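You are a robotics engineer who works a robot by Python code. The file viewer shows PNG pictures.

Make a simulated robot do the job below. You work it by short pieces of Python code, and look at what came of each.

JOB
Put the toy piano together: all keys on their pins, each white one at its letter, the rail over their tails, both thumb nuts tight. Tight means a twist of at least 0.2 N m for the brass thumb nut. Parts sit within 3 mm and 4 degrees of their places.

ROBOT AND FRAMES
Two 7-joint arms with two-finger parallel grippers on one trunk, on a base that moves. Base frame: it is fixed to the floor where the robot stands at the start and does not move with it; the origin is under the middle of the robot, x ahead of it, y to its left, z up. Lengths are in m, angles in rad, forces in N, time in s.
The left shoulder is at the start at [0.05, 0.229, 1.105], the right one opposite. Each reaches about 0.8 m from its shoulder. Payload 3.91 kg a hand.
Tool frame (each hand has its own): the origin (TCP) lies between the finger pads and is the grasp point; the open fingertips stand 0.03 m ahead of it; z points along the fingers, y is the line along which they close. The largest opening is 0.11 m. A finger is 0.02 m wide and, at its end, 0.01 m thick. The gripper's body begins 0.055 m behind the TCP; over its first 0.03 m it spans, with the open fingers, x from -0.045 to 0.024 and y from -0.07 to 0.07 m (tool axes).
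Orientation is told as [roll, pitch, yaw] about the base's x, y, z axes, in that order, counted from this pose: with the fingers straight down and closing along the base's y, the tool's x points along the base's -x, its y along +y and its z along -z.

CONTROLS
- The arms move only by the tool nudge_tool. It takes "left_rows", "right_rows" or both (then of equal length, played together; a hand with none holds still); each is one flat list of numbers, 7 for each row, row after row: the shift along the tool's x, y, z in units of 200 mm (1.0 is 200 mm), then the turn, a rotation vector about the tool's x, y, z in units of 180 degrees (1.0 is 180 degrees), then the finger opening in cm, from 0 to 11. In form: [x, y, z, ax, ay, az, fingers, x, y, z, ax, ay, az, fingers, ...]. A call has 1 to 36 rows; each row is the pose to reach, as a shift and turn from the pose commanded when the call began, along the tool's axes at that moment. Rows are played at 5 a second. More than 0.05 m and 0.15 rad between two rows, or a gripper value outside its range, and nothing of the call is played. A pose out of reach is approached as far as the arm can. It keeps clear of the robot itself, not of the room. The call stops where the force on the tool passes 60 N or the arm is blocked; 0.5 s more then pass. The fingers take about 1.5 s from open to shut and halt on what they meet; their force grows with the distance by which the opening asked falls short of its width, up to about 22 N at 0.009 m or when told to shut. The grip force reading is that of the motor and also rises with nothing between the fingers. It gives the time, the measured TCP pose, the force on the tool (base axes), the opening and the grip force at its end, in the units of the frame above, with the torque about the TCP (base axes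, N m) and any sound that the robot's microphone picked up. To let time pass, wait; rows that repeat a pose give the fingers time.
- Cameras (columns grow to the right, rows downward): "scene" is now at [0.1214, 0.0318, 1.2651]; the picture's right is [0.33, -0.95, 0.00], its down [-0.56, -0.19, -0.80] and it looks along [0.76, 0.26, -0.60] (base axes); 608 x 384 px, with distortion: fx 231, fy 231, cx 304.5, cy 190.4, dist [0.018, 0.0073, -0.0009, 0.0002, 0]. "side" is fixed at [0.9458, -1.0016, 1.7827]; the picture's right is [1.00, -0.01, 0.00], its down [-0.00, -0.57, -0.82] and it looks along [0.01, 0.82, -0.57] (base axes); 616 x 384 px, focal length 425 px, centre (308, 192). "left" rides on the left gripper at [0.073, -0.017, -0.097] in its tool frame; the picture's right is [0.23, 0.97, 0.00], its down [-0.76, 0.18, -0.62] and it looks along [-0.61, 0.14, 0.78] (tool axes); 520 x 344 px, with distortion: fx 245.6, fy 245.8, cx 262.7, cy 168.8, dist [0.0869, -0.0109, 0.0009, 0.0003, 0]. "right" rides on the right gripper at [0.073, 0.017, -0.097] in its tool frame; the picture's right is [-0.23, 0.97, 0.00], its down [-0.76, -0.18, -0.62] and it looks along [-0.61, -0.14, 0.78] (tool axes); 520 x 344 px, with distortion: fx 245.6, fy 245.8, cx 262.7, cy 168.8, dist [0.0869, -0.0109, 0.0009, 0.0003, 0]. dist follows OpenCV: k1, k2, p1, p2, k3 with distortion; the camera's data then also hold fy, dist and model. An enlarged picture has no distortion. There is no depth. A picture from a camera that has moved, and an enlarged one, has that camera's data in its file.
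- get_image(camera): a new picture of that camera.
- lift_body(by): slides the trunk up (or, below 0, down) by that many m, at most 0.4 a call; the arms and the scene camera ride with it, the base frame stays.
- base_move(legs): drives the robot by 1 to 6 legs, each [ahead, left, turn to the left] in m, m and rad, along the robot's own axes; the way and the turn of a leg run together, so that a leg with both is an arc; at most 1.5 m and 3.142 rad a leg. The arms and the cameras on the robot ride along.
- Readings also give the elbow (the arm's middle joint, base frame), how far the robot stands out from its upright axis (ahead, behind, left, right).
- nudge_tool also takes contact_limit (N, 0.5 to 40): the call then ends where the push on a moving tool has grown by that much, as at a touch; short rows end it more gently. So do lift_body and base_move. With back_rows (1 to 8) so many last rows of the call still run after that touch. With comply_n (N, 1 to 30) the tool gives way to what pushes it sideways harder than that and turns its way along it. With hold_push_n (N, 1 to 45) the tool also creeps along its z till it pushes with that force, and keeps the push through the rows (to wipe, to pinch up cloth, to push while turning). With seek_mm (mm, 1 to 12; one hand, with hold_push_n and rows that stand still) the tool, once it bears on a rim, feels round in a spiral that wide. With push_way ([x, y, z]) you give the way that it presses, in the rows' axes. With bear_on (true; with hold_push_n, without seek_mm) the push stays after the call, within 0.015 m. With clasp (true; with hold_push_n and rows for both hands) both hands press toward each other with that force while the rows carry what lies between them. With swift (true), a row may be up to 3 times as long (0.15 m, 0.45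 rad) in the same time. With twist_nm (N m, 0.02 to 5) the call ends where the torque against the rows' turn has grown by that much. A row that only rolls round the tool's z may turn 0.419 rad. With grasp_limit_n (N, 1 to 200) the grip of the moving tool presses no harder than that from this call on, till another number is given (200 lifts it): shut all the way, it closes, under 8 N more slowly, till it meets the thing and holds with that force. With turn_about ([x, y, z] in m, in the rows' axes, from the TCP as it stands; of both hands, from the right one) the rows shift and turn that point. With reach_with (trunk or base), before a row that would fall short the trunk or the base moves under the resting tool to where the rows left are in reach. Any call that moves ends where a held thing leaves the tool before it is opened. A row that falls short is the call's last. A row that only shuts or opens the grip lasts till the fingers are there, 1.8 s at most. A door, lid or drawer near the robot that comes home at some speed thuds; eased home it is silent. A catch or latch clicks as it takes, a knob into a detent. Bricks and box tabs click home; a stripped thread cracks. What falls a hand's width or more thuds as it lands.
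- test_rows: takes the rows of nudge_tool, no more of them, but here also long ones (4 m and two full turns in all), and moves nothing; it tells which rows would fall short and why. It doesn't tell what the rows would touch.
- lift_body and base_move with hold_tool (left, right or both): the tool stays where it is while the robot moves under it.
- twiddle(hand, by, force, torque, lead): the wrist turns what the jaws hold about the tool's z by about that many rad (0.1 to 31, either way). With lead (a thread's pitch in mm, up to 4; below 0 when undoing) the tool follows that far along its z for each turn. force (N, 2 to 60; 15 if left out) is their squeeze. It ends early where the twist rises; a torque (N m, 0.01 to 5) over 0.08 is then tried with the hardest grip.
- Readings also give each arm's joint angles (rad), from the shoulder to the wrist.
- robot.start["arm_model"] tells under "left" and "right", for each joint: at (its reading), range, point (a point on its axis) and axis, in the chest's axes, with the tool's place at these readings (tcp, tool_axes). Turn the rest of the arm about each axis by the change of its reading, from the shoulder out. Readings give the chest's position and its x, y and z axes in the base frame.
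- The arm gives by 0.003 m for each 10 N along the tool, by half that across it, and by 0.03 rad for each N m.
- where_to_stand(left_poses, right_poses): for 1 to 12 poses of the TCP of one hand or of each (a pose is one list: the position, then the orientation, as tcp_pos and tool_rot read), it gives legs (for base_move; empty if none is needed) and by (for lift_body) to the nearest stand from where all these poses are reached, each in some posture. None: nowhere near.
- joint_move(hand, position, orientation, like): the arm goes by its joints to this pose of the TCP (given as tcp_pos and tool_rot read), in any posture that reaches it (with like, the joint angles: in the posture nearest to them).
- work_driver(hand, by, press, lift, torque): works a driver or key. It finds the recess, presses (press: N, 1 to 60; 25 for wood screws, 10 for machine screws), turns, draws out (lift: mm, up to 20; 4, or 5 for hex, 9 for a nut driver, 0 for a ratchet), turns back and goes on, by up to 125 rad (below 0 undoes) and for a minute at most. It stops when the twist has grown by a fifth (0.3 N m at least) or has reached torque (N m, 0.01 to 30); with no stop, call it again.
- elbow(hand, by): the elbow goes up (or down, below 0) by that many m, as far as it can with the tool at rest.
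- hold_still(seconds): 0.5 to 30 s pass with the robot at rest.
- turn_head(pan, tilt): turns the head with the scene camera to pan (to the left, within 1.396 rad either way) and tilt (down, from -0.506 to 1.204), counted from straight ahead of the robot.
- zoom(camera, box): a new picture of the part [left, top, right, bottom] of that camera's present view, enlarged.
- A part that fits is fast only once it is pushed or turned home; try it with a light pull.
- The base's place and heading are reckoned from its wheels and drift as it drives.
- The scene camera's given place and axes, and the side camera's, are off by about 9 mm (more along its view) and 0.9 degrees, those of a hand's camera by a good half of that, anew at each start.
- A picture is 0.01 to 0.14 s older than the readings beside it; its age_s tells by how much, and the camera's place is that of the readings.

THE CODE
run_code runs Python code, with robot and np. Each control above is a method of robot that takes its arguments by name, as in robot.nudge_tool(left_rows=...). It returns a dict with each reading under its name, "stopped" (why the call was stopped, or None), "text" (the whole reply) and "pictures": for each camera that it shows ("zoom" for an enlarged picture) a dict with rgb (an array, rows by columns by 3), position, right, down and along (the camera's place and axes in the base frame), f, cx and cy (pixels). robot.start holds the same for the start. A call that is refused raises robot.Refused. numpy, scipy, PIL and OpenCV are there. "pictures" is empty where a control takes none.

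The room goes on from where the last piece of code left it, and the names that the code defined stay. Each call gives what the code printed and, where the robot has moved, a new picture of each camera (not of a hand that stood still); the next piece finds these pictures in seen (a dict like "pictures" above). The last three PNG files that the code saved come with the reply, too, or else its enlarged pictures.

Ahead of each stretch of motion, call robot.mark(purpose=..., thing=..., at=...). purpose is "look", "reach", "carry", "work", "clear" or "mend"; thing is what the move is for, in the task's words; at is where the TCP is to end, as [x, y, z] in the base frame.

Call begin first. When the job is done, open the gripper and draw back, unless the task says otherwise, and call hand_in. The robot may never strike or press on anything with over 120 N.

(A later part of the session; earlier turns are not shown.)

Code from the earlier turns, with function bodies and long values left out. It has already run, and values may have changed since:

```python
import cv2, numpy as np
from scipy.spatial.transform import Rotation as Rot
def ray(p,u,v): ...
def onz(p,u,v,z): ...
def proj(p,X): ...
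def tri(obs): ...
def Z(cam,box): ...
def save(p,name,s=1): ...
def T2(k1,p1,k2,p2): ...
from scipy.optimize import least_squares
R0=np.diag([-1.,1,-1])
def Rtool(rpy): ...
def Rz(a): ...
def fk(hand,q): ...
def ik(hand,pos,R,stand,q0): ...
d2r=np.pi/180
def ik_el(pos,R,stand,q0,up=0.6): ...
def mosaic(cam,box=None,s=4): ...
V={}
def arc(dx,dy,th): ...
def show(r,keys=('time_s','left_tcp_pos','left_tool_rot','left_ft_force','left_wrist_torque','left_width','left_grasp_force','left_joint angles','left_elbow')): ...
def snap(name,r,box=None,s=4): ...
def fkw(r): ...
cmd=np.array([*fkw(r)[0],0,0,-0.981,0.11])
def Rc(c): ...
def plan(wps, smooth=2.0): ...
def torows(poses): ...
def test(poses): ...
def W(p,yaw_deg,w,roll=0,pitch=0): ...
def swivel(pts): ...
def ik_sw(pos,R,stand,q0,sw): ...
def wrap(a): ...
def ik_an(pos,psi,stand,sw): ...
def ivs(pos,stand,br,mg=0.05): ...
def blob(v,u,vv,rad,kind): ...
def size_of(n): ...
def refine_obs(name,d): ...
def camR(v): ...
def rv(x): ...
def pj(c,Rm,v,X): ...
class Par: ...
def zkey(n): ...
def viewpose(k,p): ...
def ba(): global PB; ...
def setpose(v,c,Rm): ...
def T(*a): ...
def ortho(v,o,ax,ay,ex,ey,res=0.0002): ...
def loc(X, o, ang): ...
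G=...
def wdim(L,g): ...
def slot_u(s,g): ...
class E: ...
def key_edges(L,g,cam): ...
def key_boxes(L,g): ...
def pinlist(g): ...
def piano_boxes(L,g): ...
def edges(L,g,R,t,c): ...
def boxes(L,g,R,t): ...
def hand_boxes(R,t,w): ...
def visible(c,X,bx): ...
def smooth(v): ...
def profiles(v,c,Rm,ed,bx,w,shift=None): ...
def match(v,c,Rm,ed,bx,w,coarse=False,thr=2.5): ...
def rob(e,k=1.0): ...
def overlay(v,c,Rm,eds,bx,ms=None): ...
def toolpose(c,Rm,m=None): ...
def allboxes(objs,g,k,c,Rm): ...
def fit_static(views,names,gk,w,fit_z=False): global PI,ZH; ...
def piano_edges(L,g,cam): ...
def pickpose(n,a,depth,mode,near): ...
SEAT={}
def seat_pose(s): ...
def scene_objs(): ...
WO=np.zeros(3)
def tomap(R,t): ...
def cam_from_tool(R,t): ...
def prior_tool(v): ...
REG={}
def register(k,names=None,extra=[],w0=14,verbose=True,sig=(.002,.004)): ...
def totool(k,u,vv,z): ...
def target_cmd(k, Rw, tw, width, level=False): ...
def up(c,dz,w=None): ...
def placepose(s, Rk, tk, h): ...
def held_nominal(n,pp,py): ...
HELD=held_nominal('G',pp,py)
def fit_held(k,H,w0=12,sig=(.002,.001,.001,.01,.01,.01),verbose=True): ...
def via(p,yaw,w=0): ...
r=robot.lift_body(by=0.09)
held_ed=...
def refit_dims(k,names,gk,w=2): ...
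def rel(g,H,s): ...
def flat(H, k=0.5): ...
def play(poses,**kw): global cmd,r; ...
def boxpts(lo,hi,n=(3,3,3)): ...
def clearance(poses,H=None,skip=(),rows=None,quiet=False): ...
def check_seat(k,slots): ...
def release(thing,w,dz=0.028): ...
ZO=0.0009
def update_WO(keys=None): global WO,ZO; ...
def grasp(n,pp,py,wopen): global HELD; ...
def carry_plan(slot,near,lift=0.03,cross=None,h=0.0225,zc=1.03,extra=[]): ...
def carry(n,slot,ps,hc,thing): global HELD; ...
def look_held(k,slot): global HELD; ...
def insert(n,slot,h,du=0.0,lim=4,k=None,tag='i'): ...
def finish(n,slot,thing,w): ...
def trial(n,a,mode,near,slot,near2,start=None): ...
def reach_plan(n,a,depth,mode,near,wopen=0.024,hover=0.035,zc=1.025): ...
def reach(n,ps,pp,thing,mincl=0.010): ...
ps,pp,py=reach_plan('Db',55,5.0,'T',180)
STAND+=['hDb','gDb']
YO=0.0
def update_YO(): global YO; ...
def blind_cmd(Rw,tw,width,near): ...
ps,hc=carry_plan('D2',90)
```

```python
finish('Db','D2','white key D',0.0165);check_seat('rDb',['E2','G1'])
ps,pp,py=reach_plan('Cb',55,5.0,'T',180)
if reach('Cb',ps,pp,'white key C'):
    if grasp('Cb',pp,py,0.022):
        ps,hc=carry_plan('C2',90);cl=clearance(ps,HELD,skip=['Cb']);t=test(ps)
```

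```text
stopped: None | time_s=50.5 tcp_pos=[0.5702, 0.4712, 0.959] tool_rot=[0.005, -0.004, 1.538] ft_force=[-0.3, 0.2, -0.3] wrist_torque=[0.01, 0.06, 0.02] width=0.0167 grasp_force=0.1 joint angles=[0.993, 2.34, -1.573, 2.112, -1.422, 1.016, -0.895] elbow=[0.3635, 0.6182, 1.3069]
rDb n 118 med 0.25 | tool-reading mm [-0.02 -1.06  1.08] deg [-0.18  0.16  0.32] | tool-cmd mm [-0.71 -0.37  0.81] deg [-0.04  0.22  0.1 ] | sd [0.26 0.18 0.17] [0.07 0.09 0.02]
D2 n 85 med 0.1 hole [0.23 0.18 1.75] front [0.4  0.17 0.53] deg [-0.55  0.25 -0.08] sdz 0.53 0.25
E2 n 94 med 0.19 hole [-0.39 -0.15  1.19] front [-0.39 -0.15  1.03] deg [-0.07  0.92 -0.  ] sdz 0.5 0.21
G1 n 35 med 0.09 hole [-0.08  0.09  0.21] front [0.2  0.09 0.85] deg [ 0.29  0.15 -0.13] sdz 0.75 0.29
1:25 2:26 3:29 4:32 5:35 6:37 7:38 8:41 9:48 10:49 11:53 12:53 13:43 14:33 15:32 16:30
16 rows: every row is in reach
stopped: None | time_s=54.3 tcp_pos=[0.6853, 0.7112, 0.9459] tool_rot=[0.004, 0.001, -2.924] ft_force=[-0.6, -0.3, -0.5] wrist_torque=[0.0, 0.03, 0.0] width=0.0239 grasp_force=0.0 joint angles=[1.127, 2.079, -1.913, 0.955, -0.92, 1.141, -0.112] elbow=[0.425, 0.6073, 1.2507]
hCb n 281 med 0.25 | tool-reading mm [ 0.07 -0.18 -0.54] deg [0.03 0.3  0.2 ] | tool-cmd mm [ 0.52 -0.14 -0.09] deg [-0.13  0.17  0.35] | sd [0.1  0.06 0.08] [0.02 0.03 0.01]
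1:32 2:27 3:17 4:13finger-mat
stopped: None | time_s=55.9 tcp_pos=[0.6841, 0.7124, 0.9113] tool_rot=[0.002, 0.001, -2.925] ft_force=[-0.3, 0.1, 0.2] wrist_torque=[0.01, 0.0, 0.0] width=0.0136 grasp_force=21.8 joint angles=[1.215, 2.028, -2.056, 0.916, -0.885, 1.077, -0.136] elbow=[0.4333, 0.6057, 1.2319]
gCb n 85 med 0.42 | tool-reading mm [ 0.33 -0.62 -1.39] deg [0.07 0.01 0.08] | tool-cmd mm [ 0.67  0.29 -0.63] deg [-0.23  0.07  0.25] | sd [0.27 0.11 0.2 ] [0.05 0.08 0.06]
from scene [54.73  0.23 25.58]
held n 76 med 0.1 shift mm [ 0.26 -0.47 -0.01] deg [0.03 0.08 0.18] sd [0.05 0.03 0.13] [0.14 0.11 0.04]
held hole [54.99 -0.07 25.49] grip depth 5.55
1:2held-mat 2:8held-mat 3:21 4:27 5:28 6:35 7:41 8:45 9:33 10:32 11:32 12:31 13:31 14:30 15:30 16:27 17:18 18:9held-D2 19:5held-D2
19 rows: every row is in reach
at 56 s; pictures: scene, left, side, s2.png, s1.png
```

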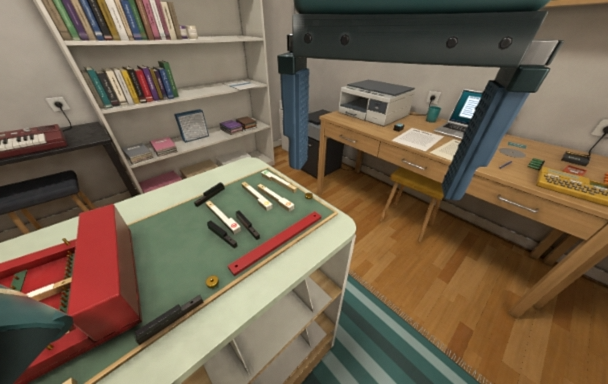

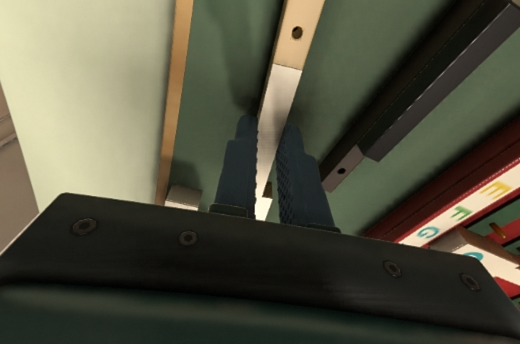

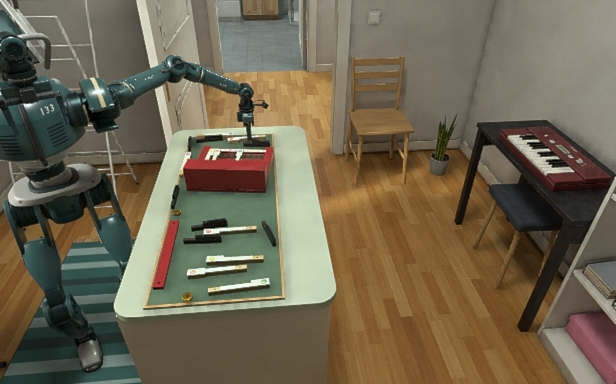

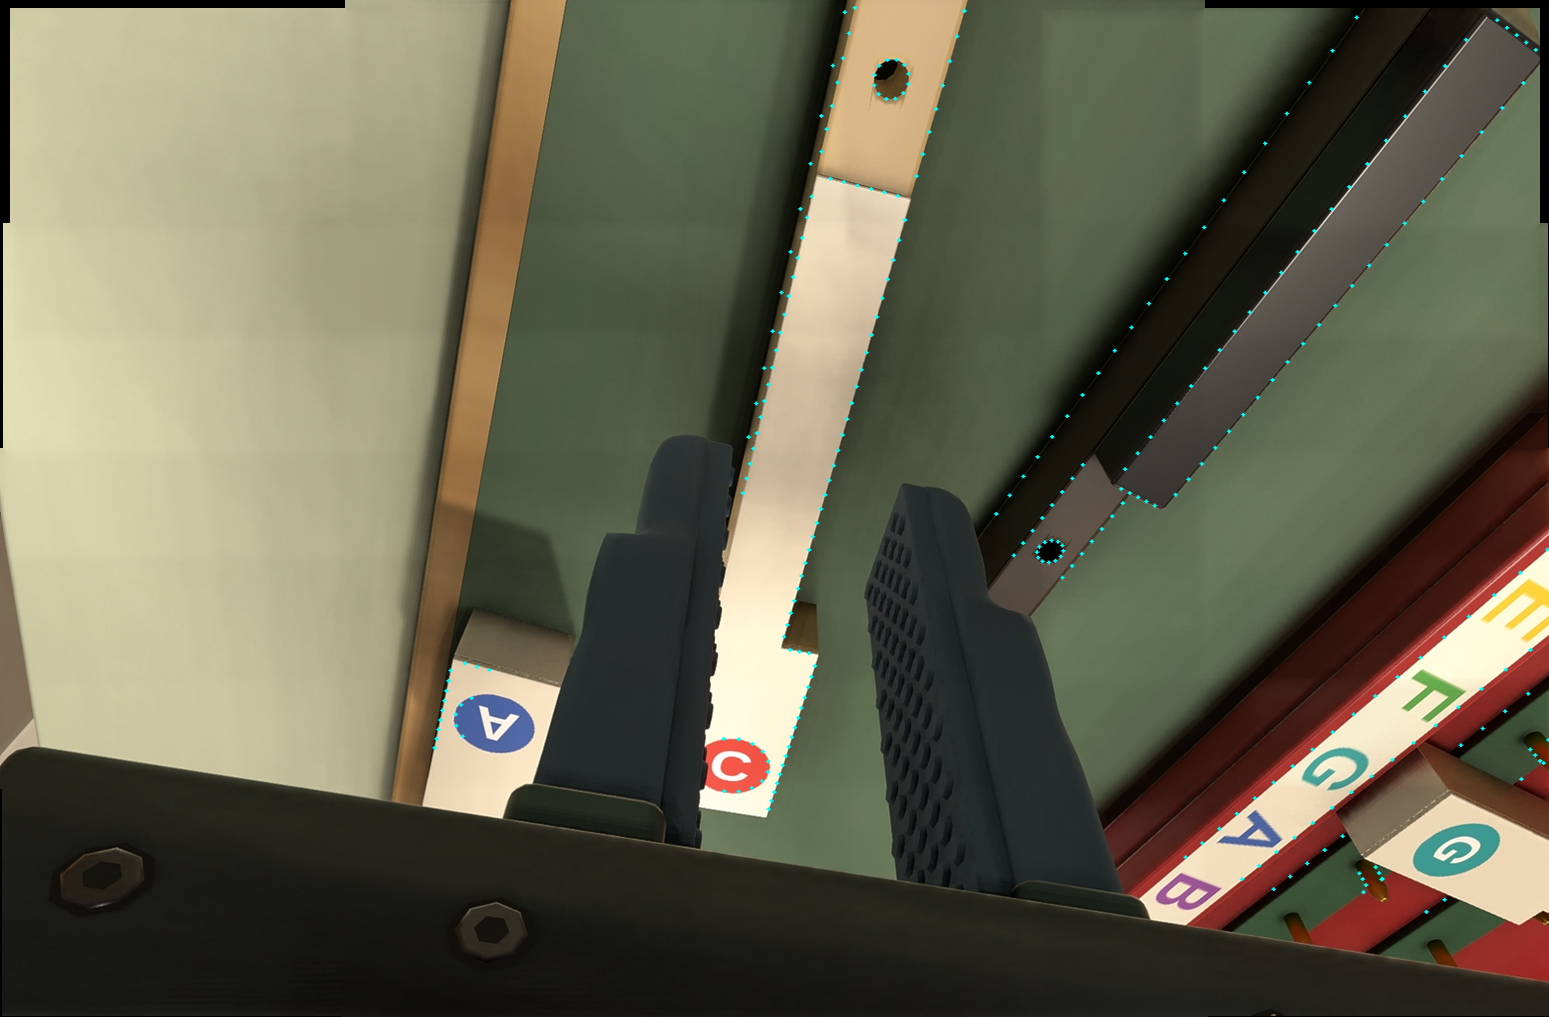

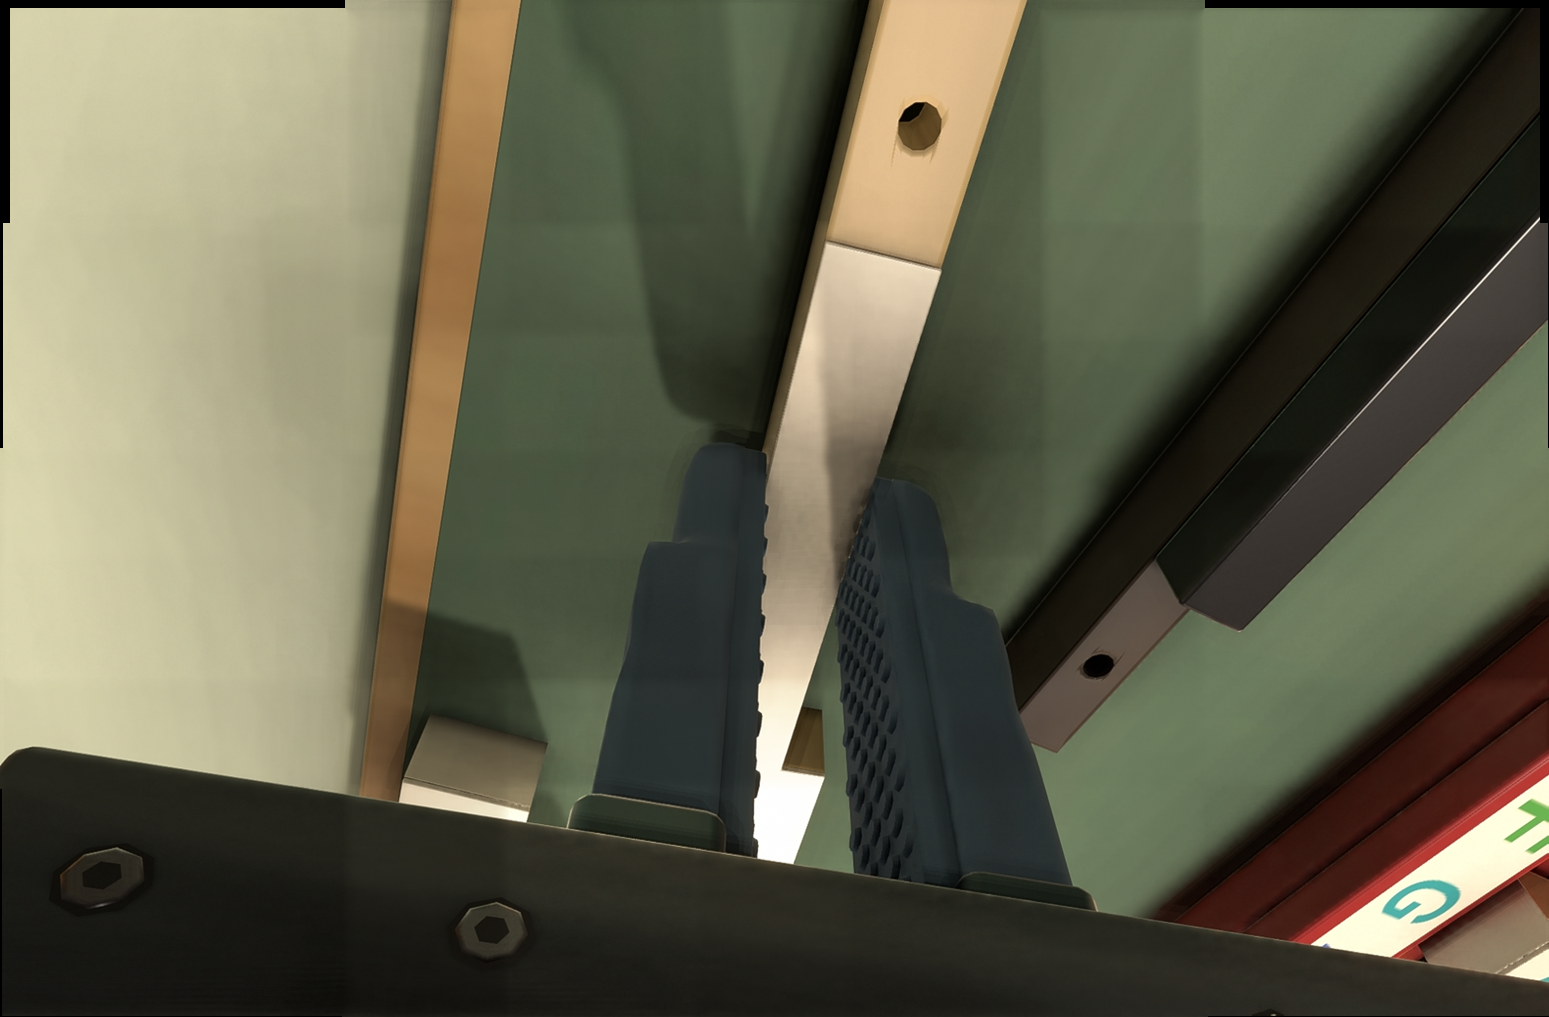

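```python
def good(g,slot,tol=0.0025):
    Rs,ts=seat_pose(slot);t=Rs.T@(g['t']+g['R']@HELD[2]-ts);return np.linalg.norm(t[:2])<tol and r['stopped'] is None and r['left_width']>0.008
g=carry('Cb','C2',ps,hc,'white key C');save(overlay(V['pCb'],g['c'],g['Rm'],g['eds']+[held_ed(g,HELD)],g['bx']),'s2.png')
if good(g,'C2'): g=insert('Cb','C2',0.0008,du=0.00015)
```

```text
stopped: None | time_s=60.2 tcp_pos=[0.5982, 0.4695, 0.9519] tool_rot=[0.005, 0.004, 1.533] ft_force=[0.0, 0.9, -0.9] wrist_torque=[0.0, -0.01, 0.02] width=0.0136 grasp_force=21.1 joint angles=[1.002, 2.262, -1.573, 2.009, -1.407, 1.023, -0.927] elbow=[0.3842, 0.6173, 1.2928]
held n 74 med 0.15 shift mm [ 0.05  0.01 -0.03] deg [0.07 0.05 0.02] sd [0.05 0.04 0.14] [0.15 0.11 0.04]
pCb n 148 med 0.27 | tool-reading mm [-0.11 -1.2  -0.23] deg [-0.09 -0.02  0.36] | tool-cmd mm [-0.29 -0.42  0.61] deg [-0.25  0.11  0.16] | sd [0.12 0.16 0.14] [0.06 0.04 0.01]
key vs seat: hole mm [-0.48 -0.6  22.82] front pin [-0.13 -0.6  22.14] deg [-0.31  0.02 -0.16]
stopped: None | time_s=61.9 tcp_pos=[0.5997, 0.4697, 0.929] tool_rot=[-0.003, -0.003, 1.543] ft_force=[0.2, -0.2, 0.4] wrist_torque=[-0.05, 0.01, 0.01] width=0.0136 grasp_force=22.9 joint angles=[0.991, 2.224, -1.625, 1.995, -1.445, 0.96, -0.894] elbow=[0.3969, 0.6167, 1.2893]
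held n 76 med 0.15 shift mm [ 0.   -0.   -0.01] deg [-0.06  0.05  0.02] sd [0.05 0.04 0.13] [0.17 0.11 0.04]
iCb n 112 med 0.3 | tool-reading mm [-0.56 -0.99  0.55] deg [0.09 0.09 0.3 ] | tool-cmd mm [-0.27 -0.24  1.41] deg [-0.04 -0.11  0.5 ] | sd [0.11 0.17 0.15] [0.07 0.04 0.01]
key vs seat: hole mm [0.56 0.29 1.44] front pin [-0.14  0.28  1.83] deg [ 0.18 -0.15  0.32]
at 62 s; pictures: scene, left, side, s2.png, s1.png
```

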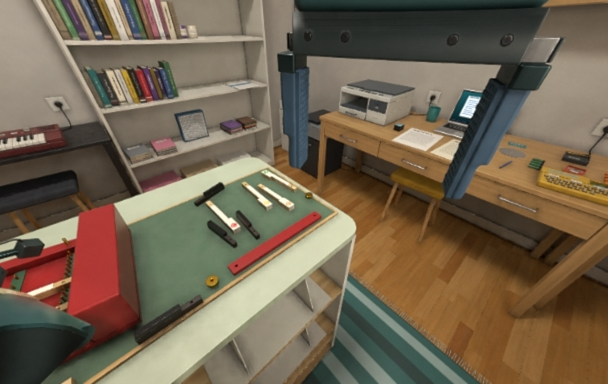

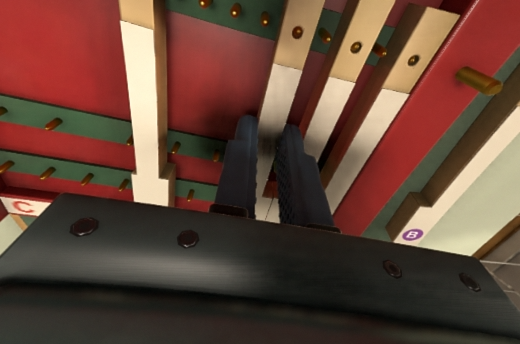

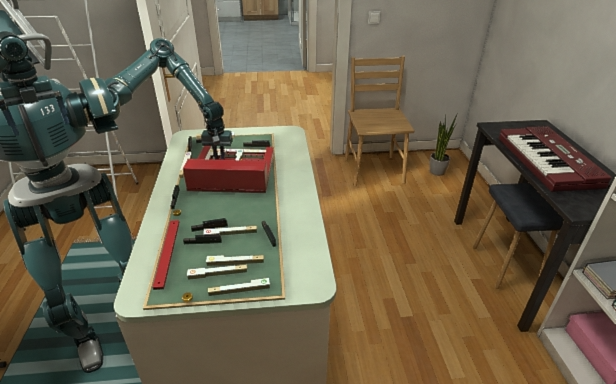

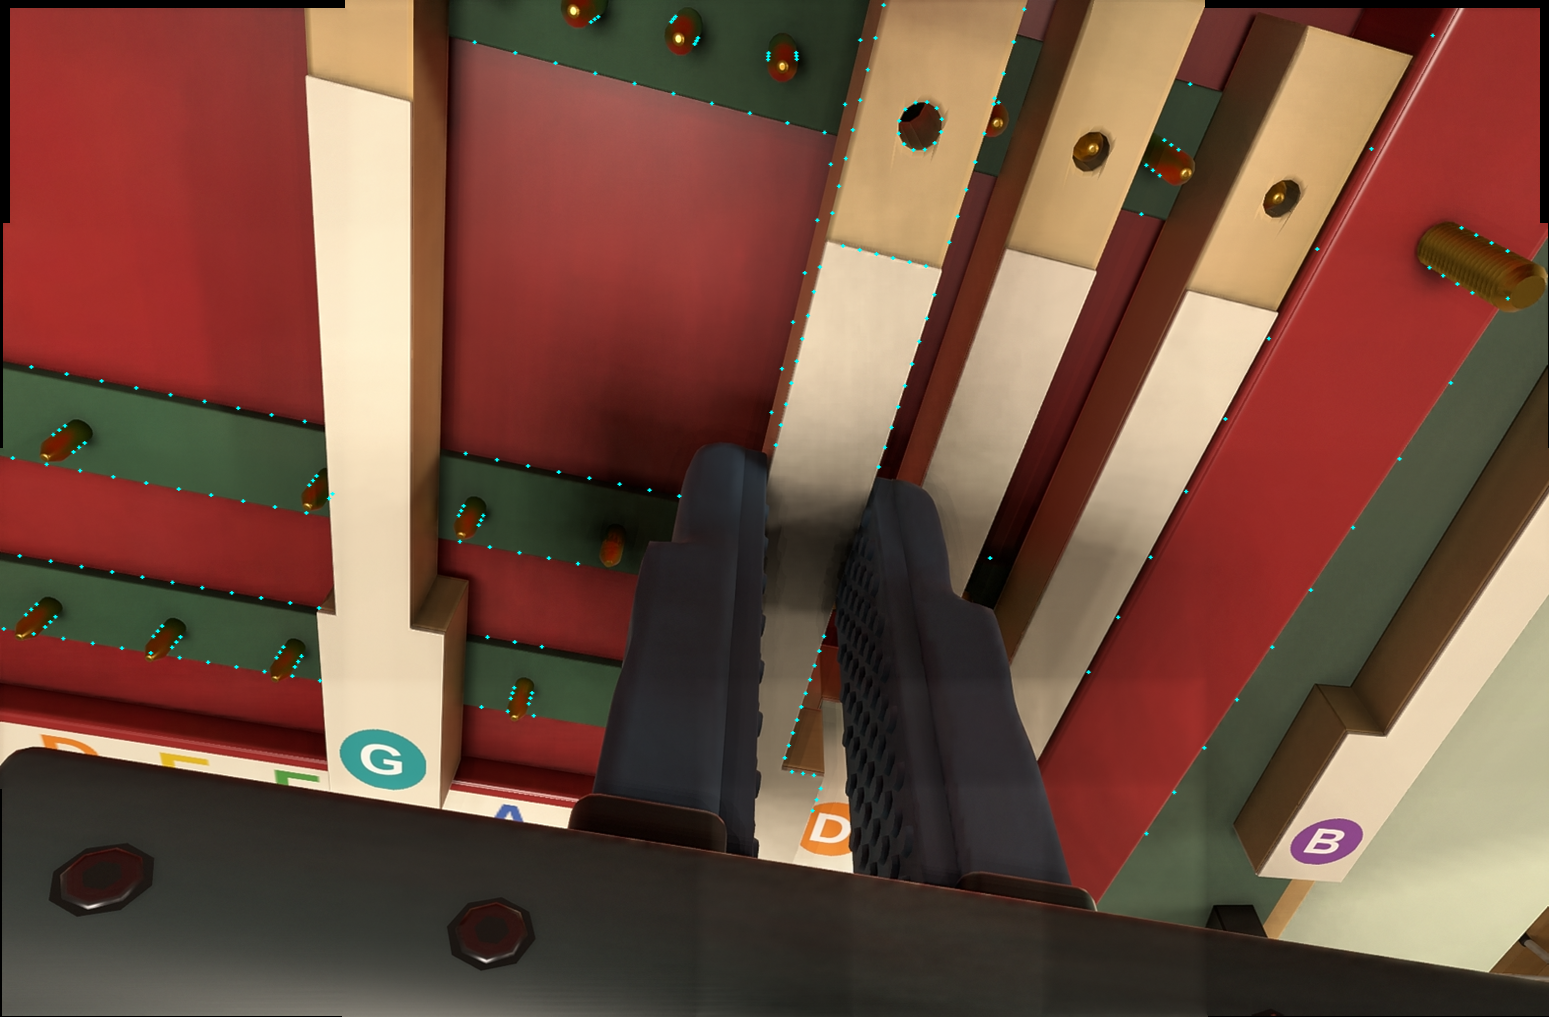

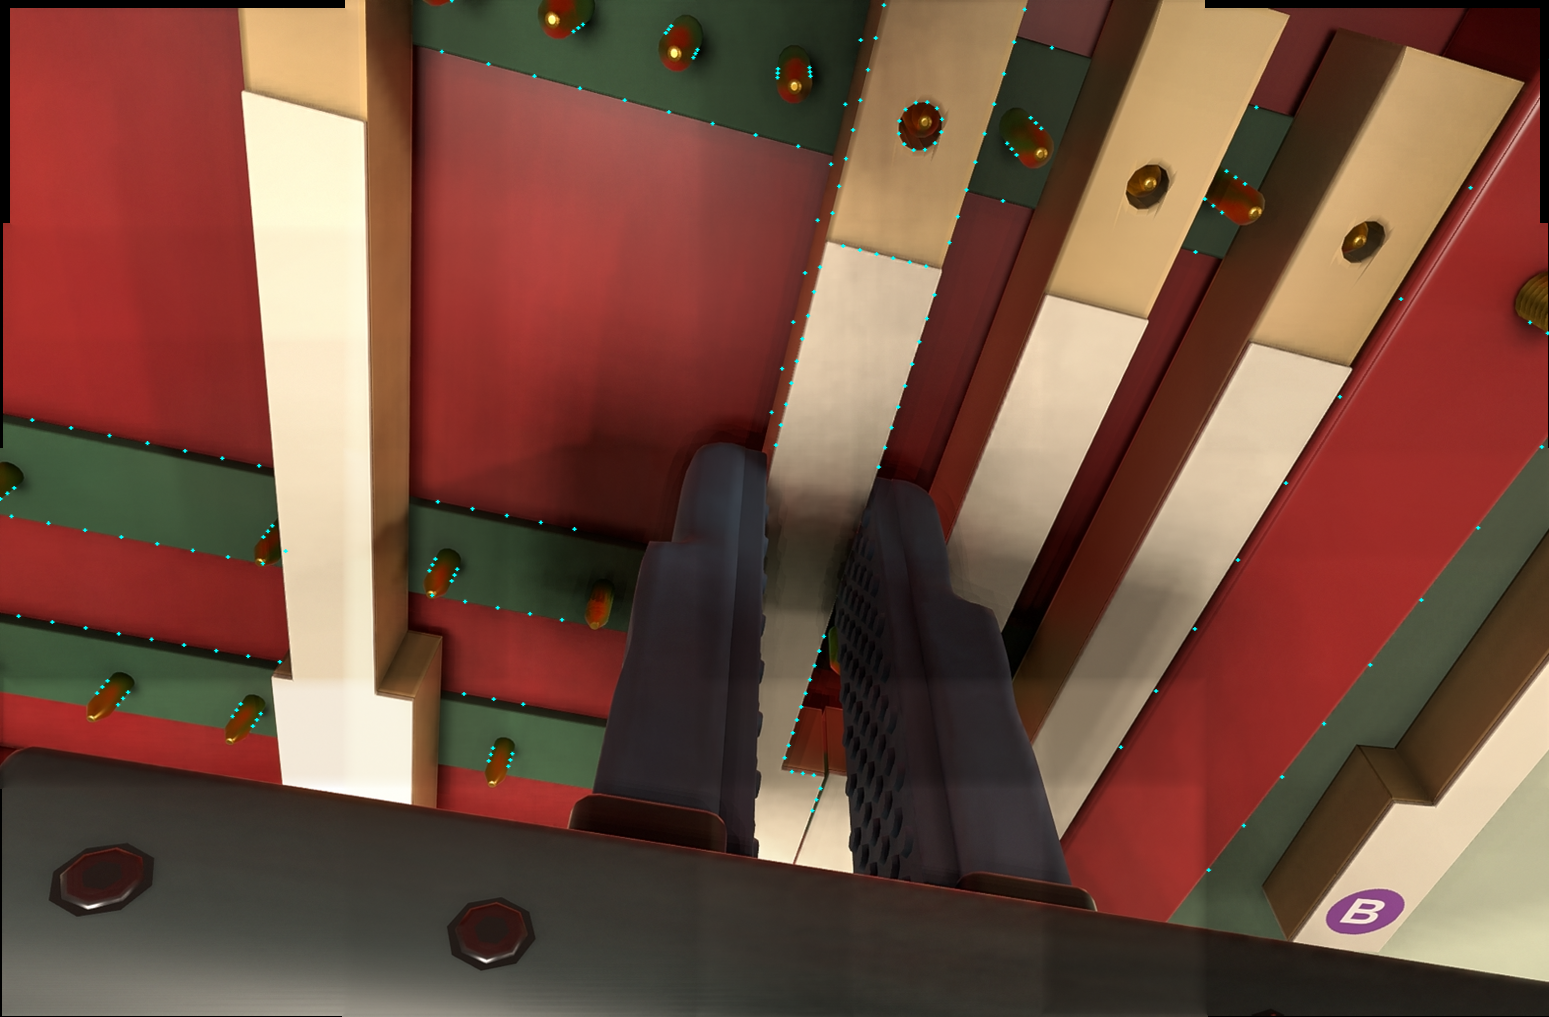

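```python
finish('Cb','C2','white key C',0.017)
SEEN={'G1':['rG','pEb','iEb','pDb','iDb','rDb','pCb','iCb','rCb'],'E2':['rEb','hDb','pDb','iDb','rDb','pCb','iCb','rCb'],'D2':['rDb','pCb','iCb','rCb'],'C2':['rCb']}
DZ=0.0
def fit_seat(s,views,free_z=False,w0=6):
    L='k' if '#' in s else s[0];Rs,ts=seat_pose(s);lo=key_edges(L,G,None);keep=~np.isin(lo[4],['bot','vert']);lo=[a[keep] for a in lo]
    x=np.zeros(5);x[:2]=(Rs.T@(SEAT[s][1]-ts))[:2];x[2]=Rot.from_matrix(Rs.T@SEAT[s][0]).as_rotvec()[2]
    def pose(x): return Rs@rv([x[4],0,x[2]]),ts+Rs@[x[0],x[1],DZ+x[3]]
    sg=np.array([.0005,.0005,.006]+([.003,.03] if free_z else [.00005,.0003]))
    for w in (w0,3,2):
        R,t=pose(x);ed=[lo[0]@R.T+t,lo[1]@R.T,lo[2]@R.T,lo[3],lo[4]]
        M=[(k,match(V[k],REG[k]['c'],REG[k]['Rm'],ed,REG[k]['bx'],w)) for k in views];M=[m for m in M if len(m[1][0])]
        if not M: print(s,'not seen');return
        def res(x):
            R,t=pose(x);X=lo[0]@R.T+t
            return np.concatenate([((pj(REG[k]['c'],REG[k]['Rm'],V[k],X[m[0]])-m[1])*m[2]).sum(1) for k,m in M])
        wt=np.concatenate([m[3] for k,m in M])
        o=least_squares(lambda x:np.r_[rob(res(x),1.5)*wt,x/sg],x,x_scale=.001);x=o.x
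    a=84 if L=='k' else 126;sd=np.sqrt(np.diag(np.linalg.inv(o.jac.T@o.jac)))
    print(s,'n',len(wt),'med',round(np.median(abs(res(x))),2),'hole u,v',np.round(x[:2]*1000,2),'front u',round(x[0]*1000-a*x[2],2),*(('z hole',round((x[3]+DZ)*1000,2),'z front',round((x[3]+DZ)*1000+a*x[4],2),'sd',round(sd[3]*1000,2)) if free_z else ()))
    if not free_z: SEAT[s]=pose(x)
for s in SEEN: fit_seat(s,SEEN[s],True)
```

```text
stopped: None | time_s=63.1 tcp_pos=[0.5966, 0.4692, 0.9584] tool_rot=[-0.003, -0.003, 1.543] ft_force=[-0.2, 0.4, 1.0] wrist_torque=[0.02, -0.03, 0.02] width=0.0164 grasp_force=0.0 joint angles=[1.002, 2.278, -1.548, 2.019, -1.405, 1.045, -0.915] elbow=[0.3819, 0.6159, 1.2935]
rCb n 106 med 0.25 | tool-reading mm [ 0.09 -1.   -0.37] deg [-0.04  0.18  0.32] | tool-cmd mm [-1.01 -0.4   1.06] deg [-0.12 -0.08  0.51] | sd [0.18 0.21 0.17] [0.08 0.06 0.02]
C2 n 91 med 0.13 hole [0.63 0.34 1.34] front [-0.16  0.33  0.54] deg [-0.36  0.07  0.36] sdz 0.51 0.24
G1 n 624 med 0.19 hole u,v [-0.36  0.32] front u 0.44 z hole 0.37 z front 0.43 sd 0.05
E2 n 512 med 0.81 hole u,v [ 0.17 -0.29] front u -0.15 z hole 1.81 z front 0.52 sd 0.06
D2 n 232 med 0.29 hole u,v [0.13 0.29] front u 0.37 z hole 0.64 z front 0.76 sd 0.11
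C2 n 91 med 0.14 hole u,v [0.65 0.33] front u -0.16 z hole 1.43 z front 0.56 sd 0.46
at 63 s; pictures: scene, left, side, s1.png
```

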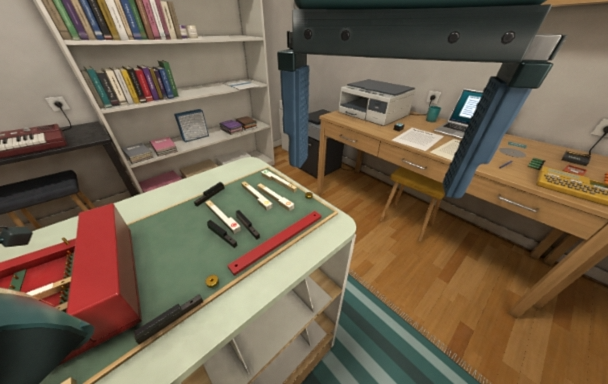

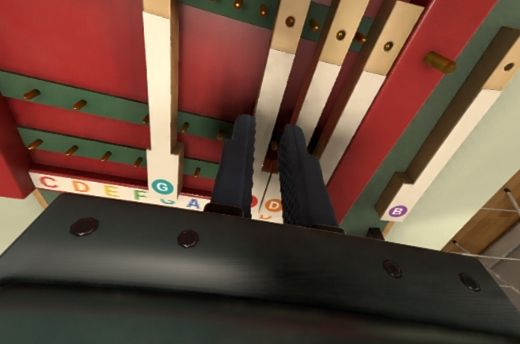

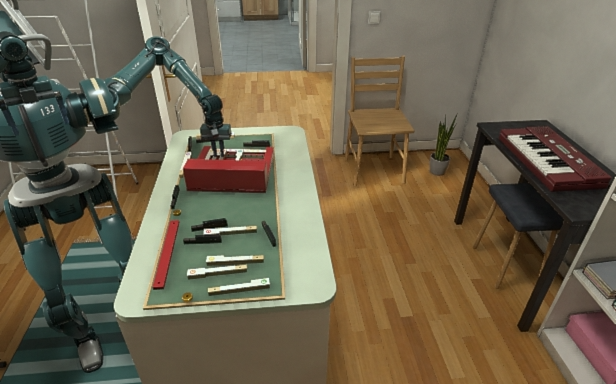

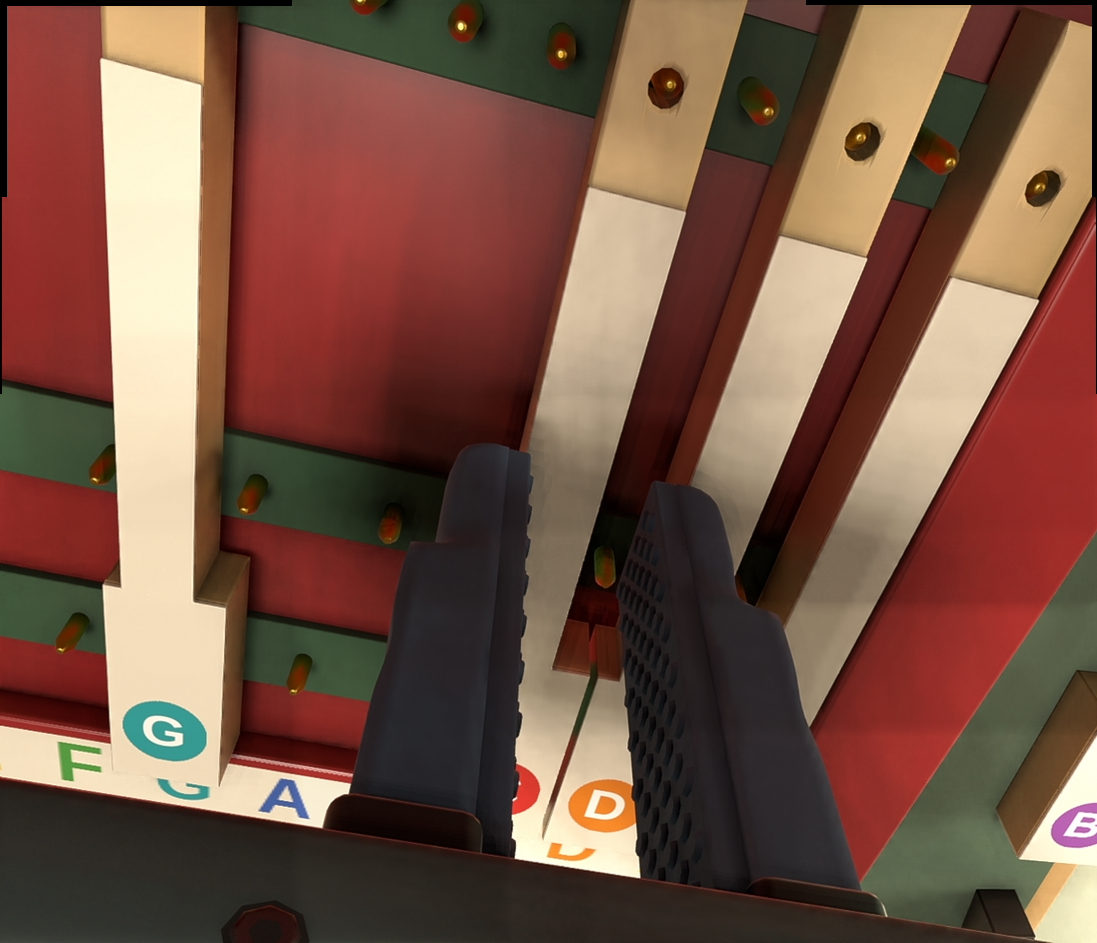

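```python
for vs_ in (['rEb','pDb'],['hDb'],['pDb','iDb'],['rDb','pCb','iCb','rCb']): print(vs_,end=' ');fit_seat('E2',vs_,True,w0=8)
DZ=0.0005
for s in SEEN: fit_seat(s,SEEN[s][-4:])
def test_from_stand(poses,dx,dy,dth,dz=0):
    # poses (odometry frame) as seen after a base move that carries the hand along
    b=np.array([*r['robot x, y, heading'][:2],0]);out=[]
    for c in poses:
        c=c.copy();c[:3]=b+Rz(-dth)@(c[:3]-b-[dx,dy,dz]);c[5]-=dth;out.append(c)
    return test(np.array(out))
def legs_for(seq):
    ps=[]
    for a_,b_ in zip(seq[:-1],seq[1:]):
        m=int(np.ceil(max(abs(b_[5]-a_[5])/1.2,1e-3)));ps+=[a_+(b_-a_)*(i+1)/m for i in range(m)]
    return ps
def job(n,a,mode,near,slot,near2):
    pp,py=pickpose(n,a,5,mode,near);H=held_nominal(n,pp,py)
    hc=blind_cmd(*placepose(slot,H[1],H[2],0.0225),0.02,near2);gc=blind_cmd(Rtool([0,0,py*d2r]),pp,0.02,py)
    z=0.11 if pp[1]<0.3 else 0.05
    return [up(gc,z),gc,up(gc,z),up(hc,z-0.03),up(hc,-0.02)]
for dth in (0.25,0.4):
  for J in [('k6',57,'H',180,'D#2',270),('k6',57,'T',0,'D#2',90),('B',55,'T',90,'B1',90),('A',55,'H',180,'A1',270),('k5',57,'H',180,'C#2',270),('k7',57,'H',90,'A#1',270),('k4',57,'T',90,'G#1',90)]:
    c=cmd.copy();c[5]+=dth;seq=job(*J);print(dth,J[0],J[2],end=' ')
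    b=np.array([*r['robot x, y, heading'][:2],0]);c[:3]=b+Rz(dth)@(c[:3]-b)
    test_from_stand(legs_for([c]+seq),0,0,dth)
```

```text
['rEb', 'pDb'] E2 n 148 med 0.19 hole u,v [ 0.09 -0.15] front u -0.14 z hole 0.72 z front 0.54 sd 0.15
['hDb'] E2 n 78 med 0.14 hole u,v [0.01 0.19] front u 0.18 z hole 0.09 z front 0.77 sd 0.41
['pDb', 'iDb'] E2 n 136 med 0.3 hole u,v [ 0.24 -0.25] front u -0.22 z hole 0.94 z front 0.51 sd 0.24
['rDb', 'pCb', 'iCb', 'rCb'] E2 n 335 med 0.31 hole u,v [-0.43 -0.17] front u -0.4 z hole 0.72 z front 0.91 sd 0.09
G1 n 326 med 0.17 hole u,v [-0.37  0.31] front u 0.42
E2 n 335 med 0.31 hole u,v [-0.5  -0.14] front u -0.51
D2 n 233 med 0.28 hole u,v [0.09 0.32] front u 0.33
C2 n 90 med 0.18 hole u,v [0.53 0.47] front u -0.18
0.25 k6 H 7 rows: every row is in reach
0.25 k6 T 7 rows: every row is in reach
0.25 B T 5 rows: every row is in reach
0.25 A H 7 rows: every row is in reach
0.25 k5 H 7 rows: every row is in reach
0.25 k7 H 7 rows: every row is in reach
0.25 k4 T 5 rows: every row is in reach
0.4 k6 H 7 rows: every row is in reach
0.4 k6 T 7 rows: every row is in reach
0.4 B T 5 rows: every row is in reach
0.4 A H 7 rows: every row is in reach
0.4 k5 H 6 rows: every row is in reach
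0.4 k7 H 7 rows: every row is in reach
0.4 k4 T 5 rows: every row is in reach
at 63 s; pictures: scene, side
```

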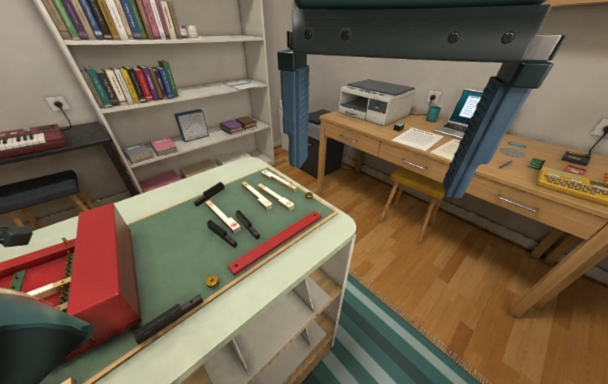

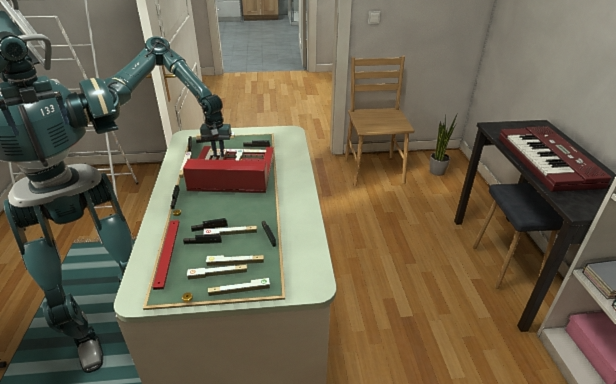

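```python
def base_go(dx,dy,dth,**kw):
    global r,cmd
    b0=np.array(r['robot x, y, heading']);d=Rz(-b0[2])@[dx,dy,0]
    r=robot.base_move(legs=[arc(d[0],d[1],dth)],**kw);show(r);b1=np.array(r['robot x, y, heading']);print(b0,b1,r['stands out'])
    if 'hold_tool' not in kw:
        a=b1[2]-b0[2];cmd[:3]=Rz(a)@(cmd[:3]-[*b0[:2],0])+[*b1[:2],0];cmd[5]+=a
    print('cmd',cmd,'fk',fkw(r)[0])
pp,py=pickpose('k6',52,6.5,'T',0)
robot.mark(purpose='reach',thing='black key',at=[float(x) for x in pp])
base_go(0,0,0.3)
ps,pp,py=reach_plan('k6',52,6.5,'T',0,wopen=0.022)
cl=clearance(ps);t=test(ps)
if 'every row' in t['text'] and min(cl)[0]>0.012:
    play(ps);v=snap('hk6',r,[60,0,460,260],4);g=register('hk6',w0=32,sig=(.006,.01));save(overlay(v,g['c'],g['Rm'],g['eds'],g['bx']),'s2.png')
```

```text
stopped: None | time_s=66.3 tcp_pos=[0.513, 0.6211, 0.9575] tool_rot=[-0.002, -0.004, 1.842] ft_force=[-1.1, -0.8, 0.4] wrist_torque=[0.02, 0.01, 0.0] width=0.0164 grasp_force=0.0 joint angles=[1.004, 2.278, -1.55, 2.018, -1.405, 1.044, -0.915] elbow=[0.2615, 0.7014, 1.2946]
[ 0.0433  0.2644 -0.983 ] [ 0.0408  0.2663 -0.684 ] [0.389, 0.295, 0.634, 0.295]
cmd [0.5109 0.6254 0.9569 0.0055 0.002  1.8393 0.017 ] fk [0.5133 0.6237 0.958 ]
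1:32 2:35 3:40 4:48 5:51 6:47 7:45 8:43 9:43 10:43 11:41 12:38 13:33 14:30 15:29
15 rows: every row is in reach
stopped: None | time_s=69.5 tcp_pos=[0.5201, 0.6983, 0.9552] tool_rot=[-0.004, -0.001, 0.204] ft_force=[-0.2, 0.5, 0.4] wrist_torque=[0.02, -0.01, 0.01] width=0.0215 grasp_force=0.1 joint angles=[1.182, 2.3, -1.66, 1.789, -1.384, 1.143, -2.817] elbow=[0.2419, 0.7125, 1.2645]
hk6 n 253 med 0.26 | tool-reading mm [-2.18  0.25 -1.19] deg [ 0.13 -0.22  0.58] | tool-cmd mm [-0.27 -2.52 -0.02] deg [-0.   -0.47  0.67] | sd [0.1  0.13 0.08] [0.04 0.03 0.01]
at 70 s; pictures: scene, right, left, side, s2.png
```

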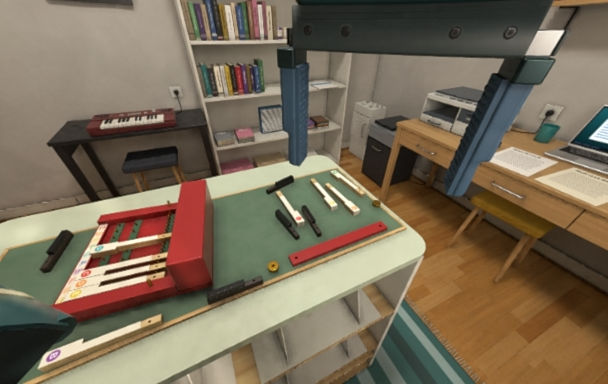

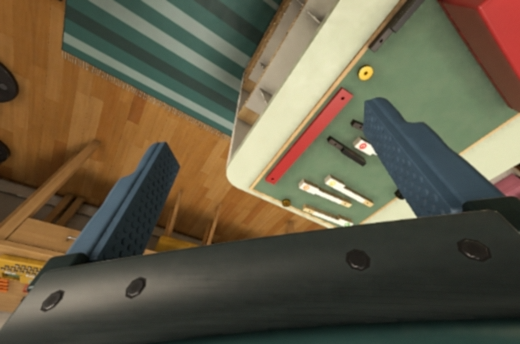

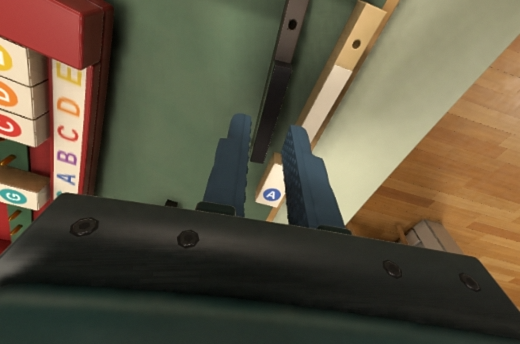

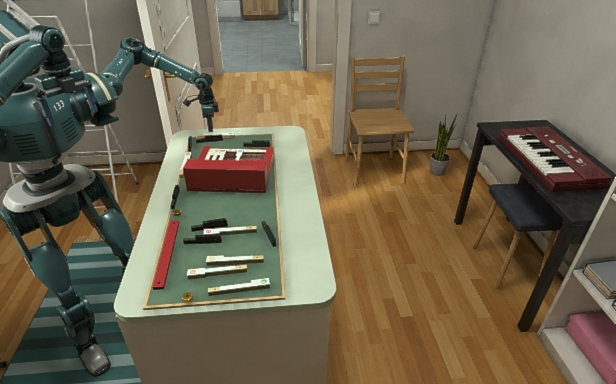

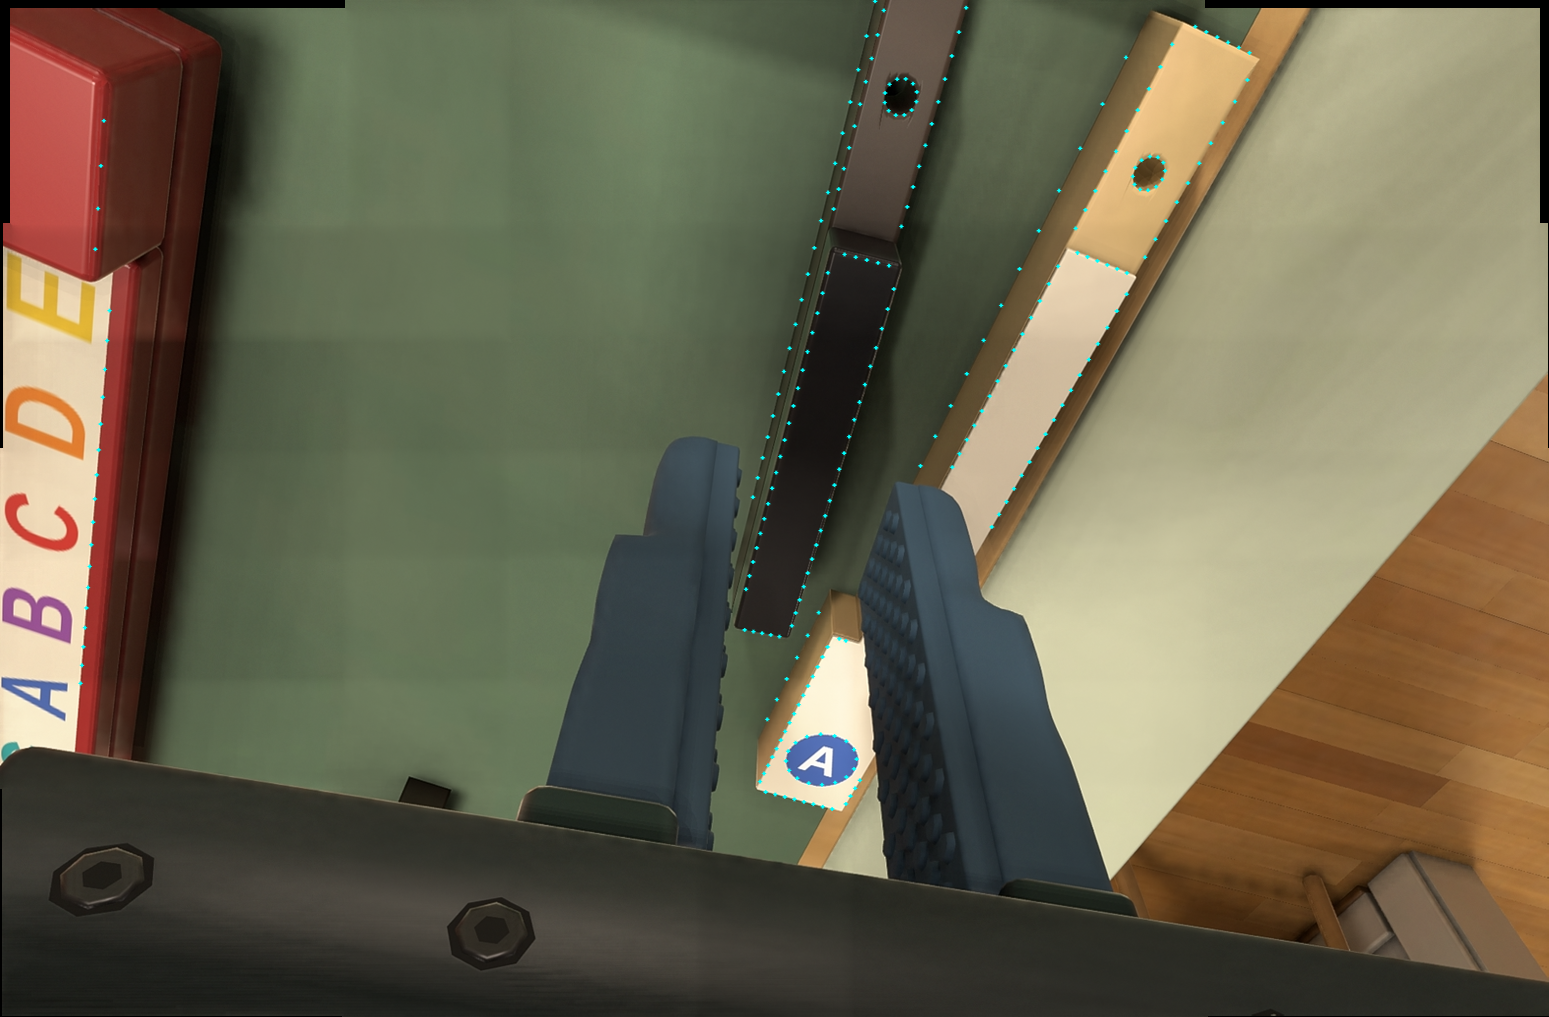

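```python
def retie(k):
    global cmd,STAND,WO,ZO
    v=V[k];R_,t_=prior_tool(v);d=t_-v['cmd'][:3];d[2]=0;cmd[:3]+=d;v['cmd'][:3]+=d
    a=Rot.from_matrix(REG[k]['R']@Rc(v['cmd']).T).as_rotvec()[2]-YO
    WO=np.r_[(REG[k]['t']-Rz(a)@v['cmd'][:3])[:2],a];REG[k]['WO']=WO.copy();STAND=[k];print('WO',WO)
def update_WO(keys=None):
    global WO,ZO
    keys=keys or STAND[-10:]
    A=np.array([V[k]['cmd'][:3] for k in keys]);B=np.array([REG[k]['t'] for k in keys]);ya=np.array([Rot.from_matrix(REG[k]['R']@Rc(V[k]['cmd']).T).as_rotvec()[2] for k in keys])
    def f(x): return np.r_[((A@Rz(x[2]).T)[:,:2]+x[:2]-B[:,:2]).ravel()/.0005,wrap(ya-x[2]-0.005)/.008]
    WO=least_squares(f,WO).x;ZO=float(np.mean(B[:,2]-A[:,2]));update_YO();print('WO',WO,'ZO',round(ZO,4),'YO',round(YO/d2r,2),'res',np.round(abs(f(WO)[:2*len(keys)]).max()*.5,2))
retie('hk6')
if grasp('k6',pp,py,0.020):
    STAND+=['gk6'];update_WO()
    g=REG['gk6'];save(overlay(V['gk6'],g['c'],g['Rm'],g['eds']+[held_ed(g,HELD)],g['bx']),'s1.png')
    ps,hc=carry_plan('D#2',90);cl=clearance(ps,HELD,skip=['k6']);t=test(ps)
```

```text
WO [0.0013 0.0003 0.002 ]
1:34 2:20 3:11finger-A 4:8finger-A
stopped: None | time_s=71.1 tcp_pos=[0.5207, 0.7003, 0.9207] tool_rot=[0.002, 0.005, 0.196] ft_force=[0.4, 0.9, -0.1] wrist_torque=[-0.02, -0.01, 0.0] width=0.0106 grasp_force=21.5 joint angles=[1.192, 2.246, -1.763, 1.752, -1.405, 1.058, -2.822] elbow=[0.262, 0.7126, 1.2568]
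gk6 n 91 med 0.29 | tool-reading mm [ 0.27 -0.75  0.09] deg [-0.22 -0.04  0.09] | tool-cmd mm [ 0.52 -0.12  0.61] deg [-0.21 -0.29  0.05] | sd [0.27 0.2  0.15] [0.08 0.1  0.05]
from scene [52.34  0.1  36.33]
held n 73 med 0.32 shift mm [ 0.09 -0.37 -0.12] deg [0.33 0.04 0.55] sd [0.06 0.07 0.19] [0.14 0.14 0.08]
held hole [52.43  0.24 36.17] grip depth 5.99
WO [ 0.0002  0.0013 -0.    ] ZO 0.0003 YO 0.29 res 0.26
1:1held-mat 2:7held-mat 3:15held-A 4:22 5:33 6:37 7:33 8:33 9:32 10:31 11:30 12:17 13:16 14:17 15:8held-E2 16:4held-E2
16 rows: every row is in reach
at 71 s; pictures: scene, left, side, s1.png
```

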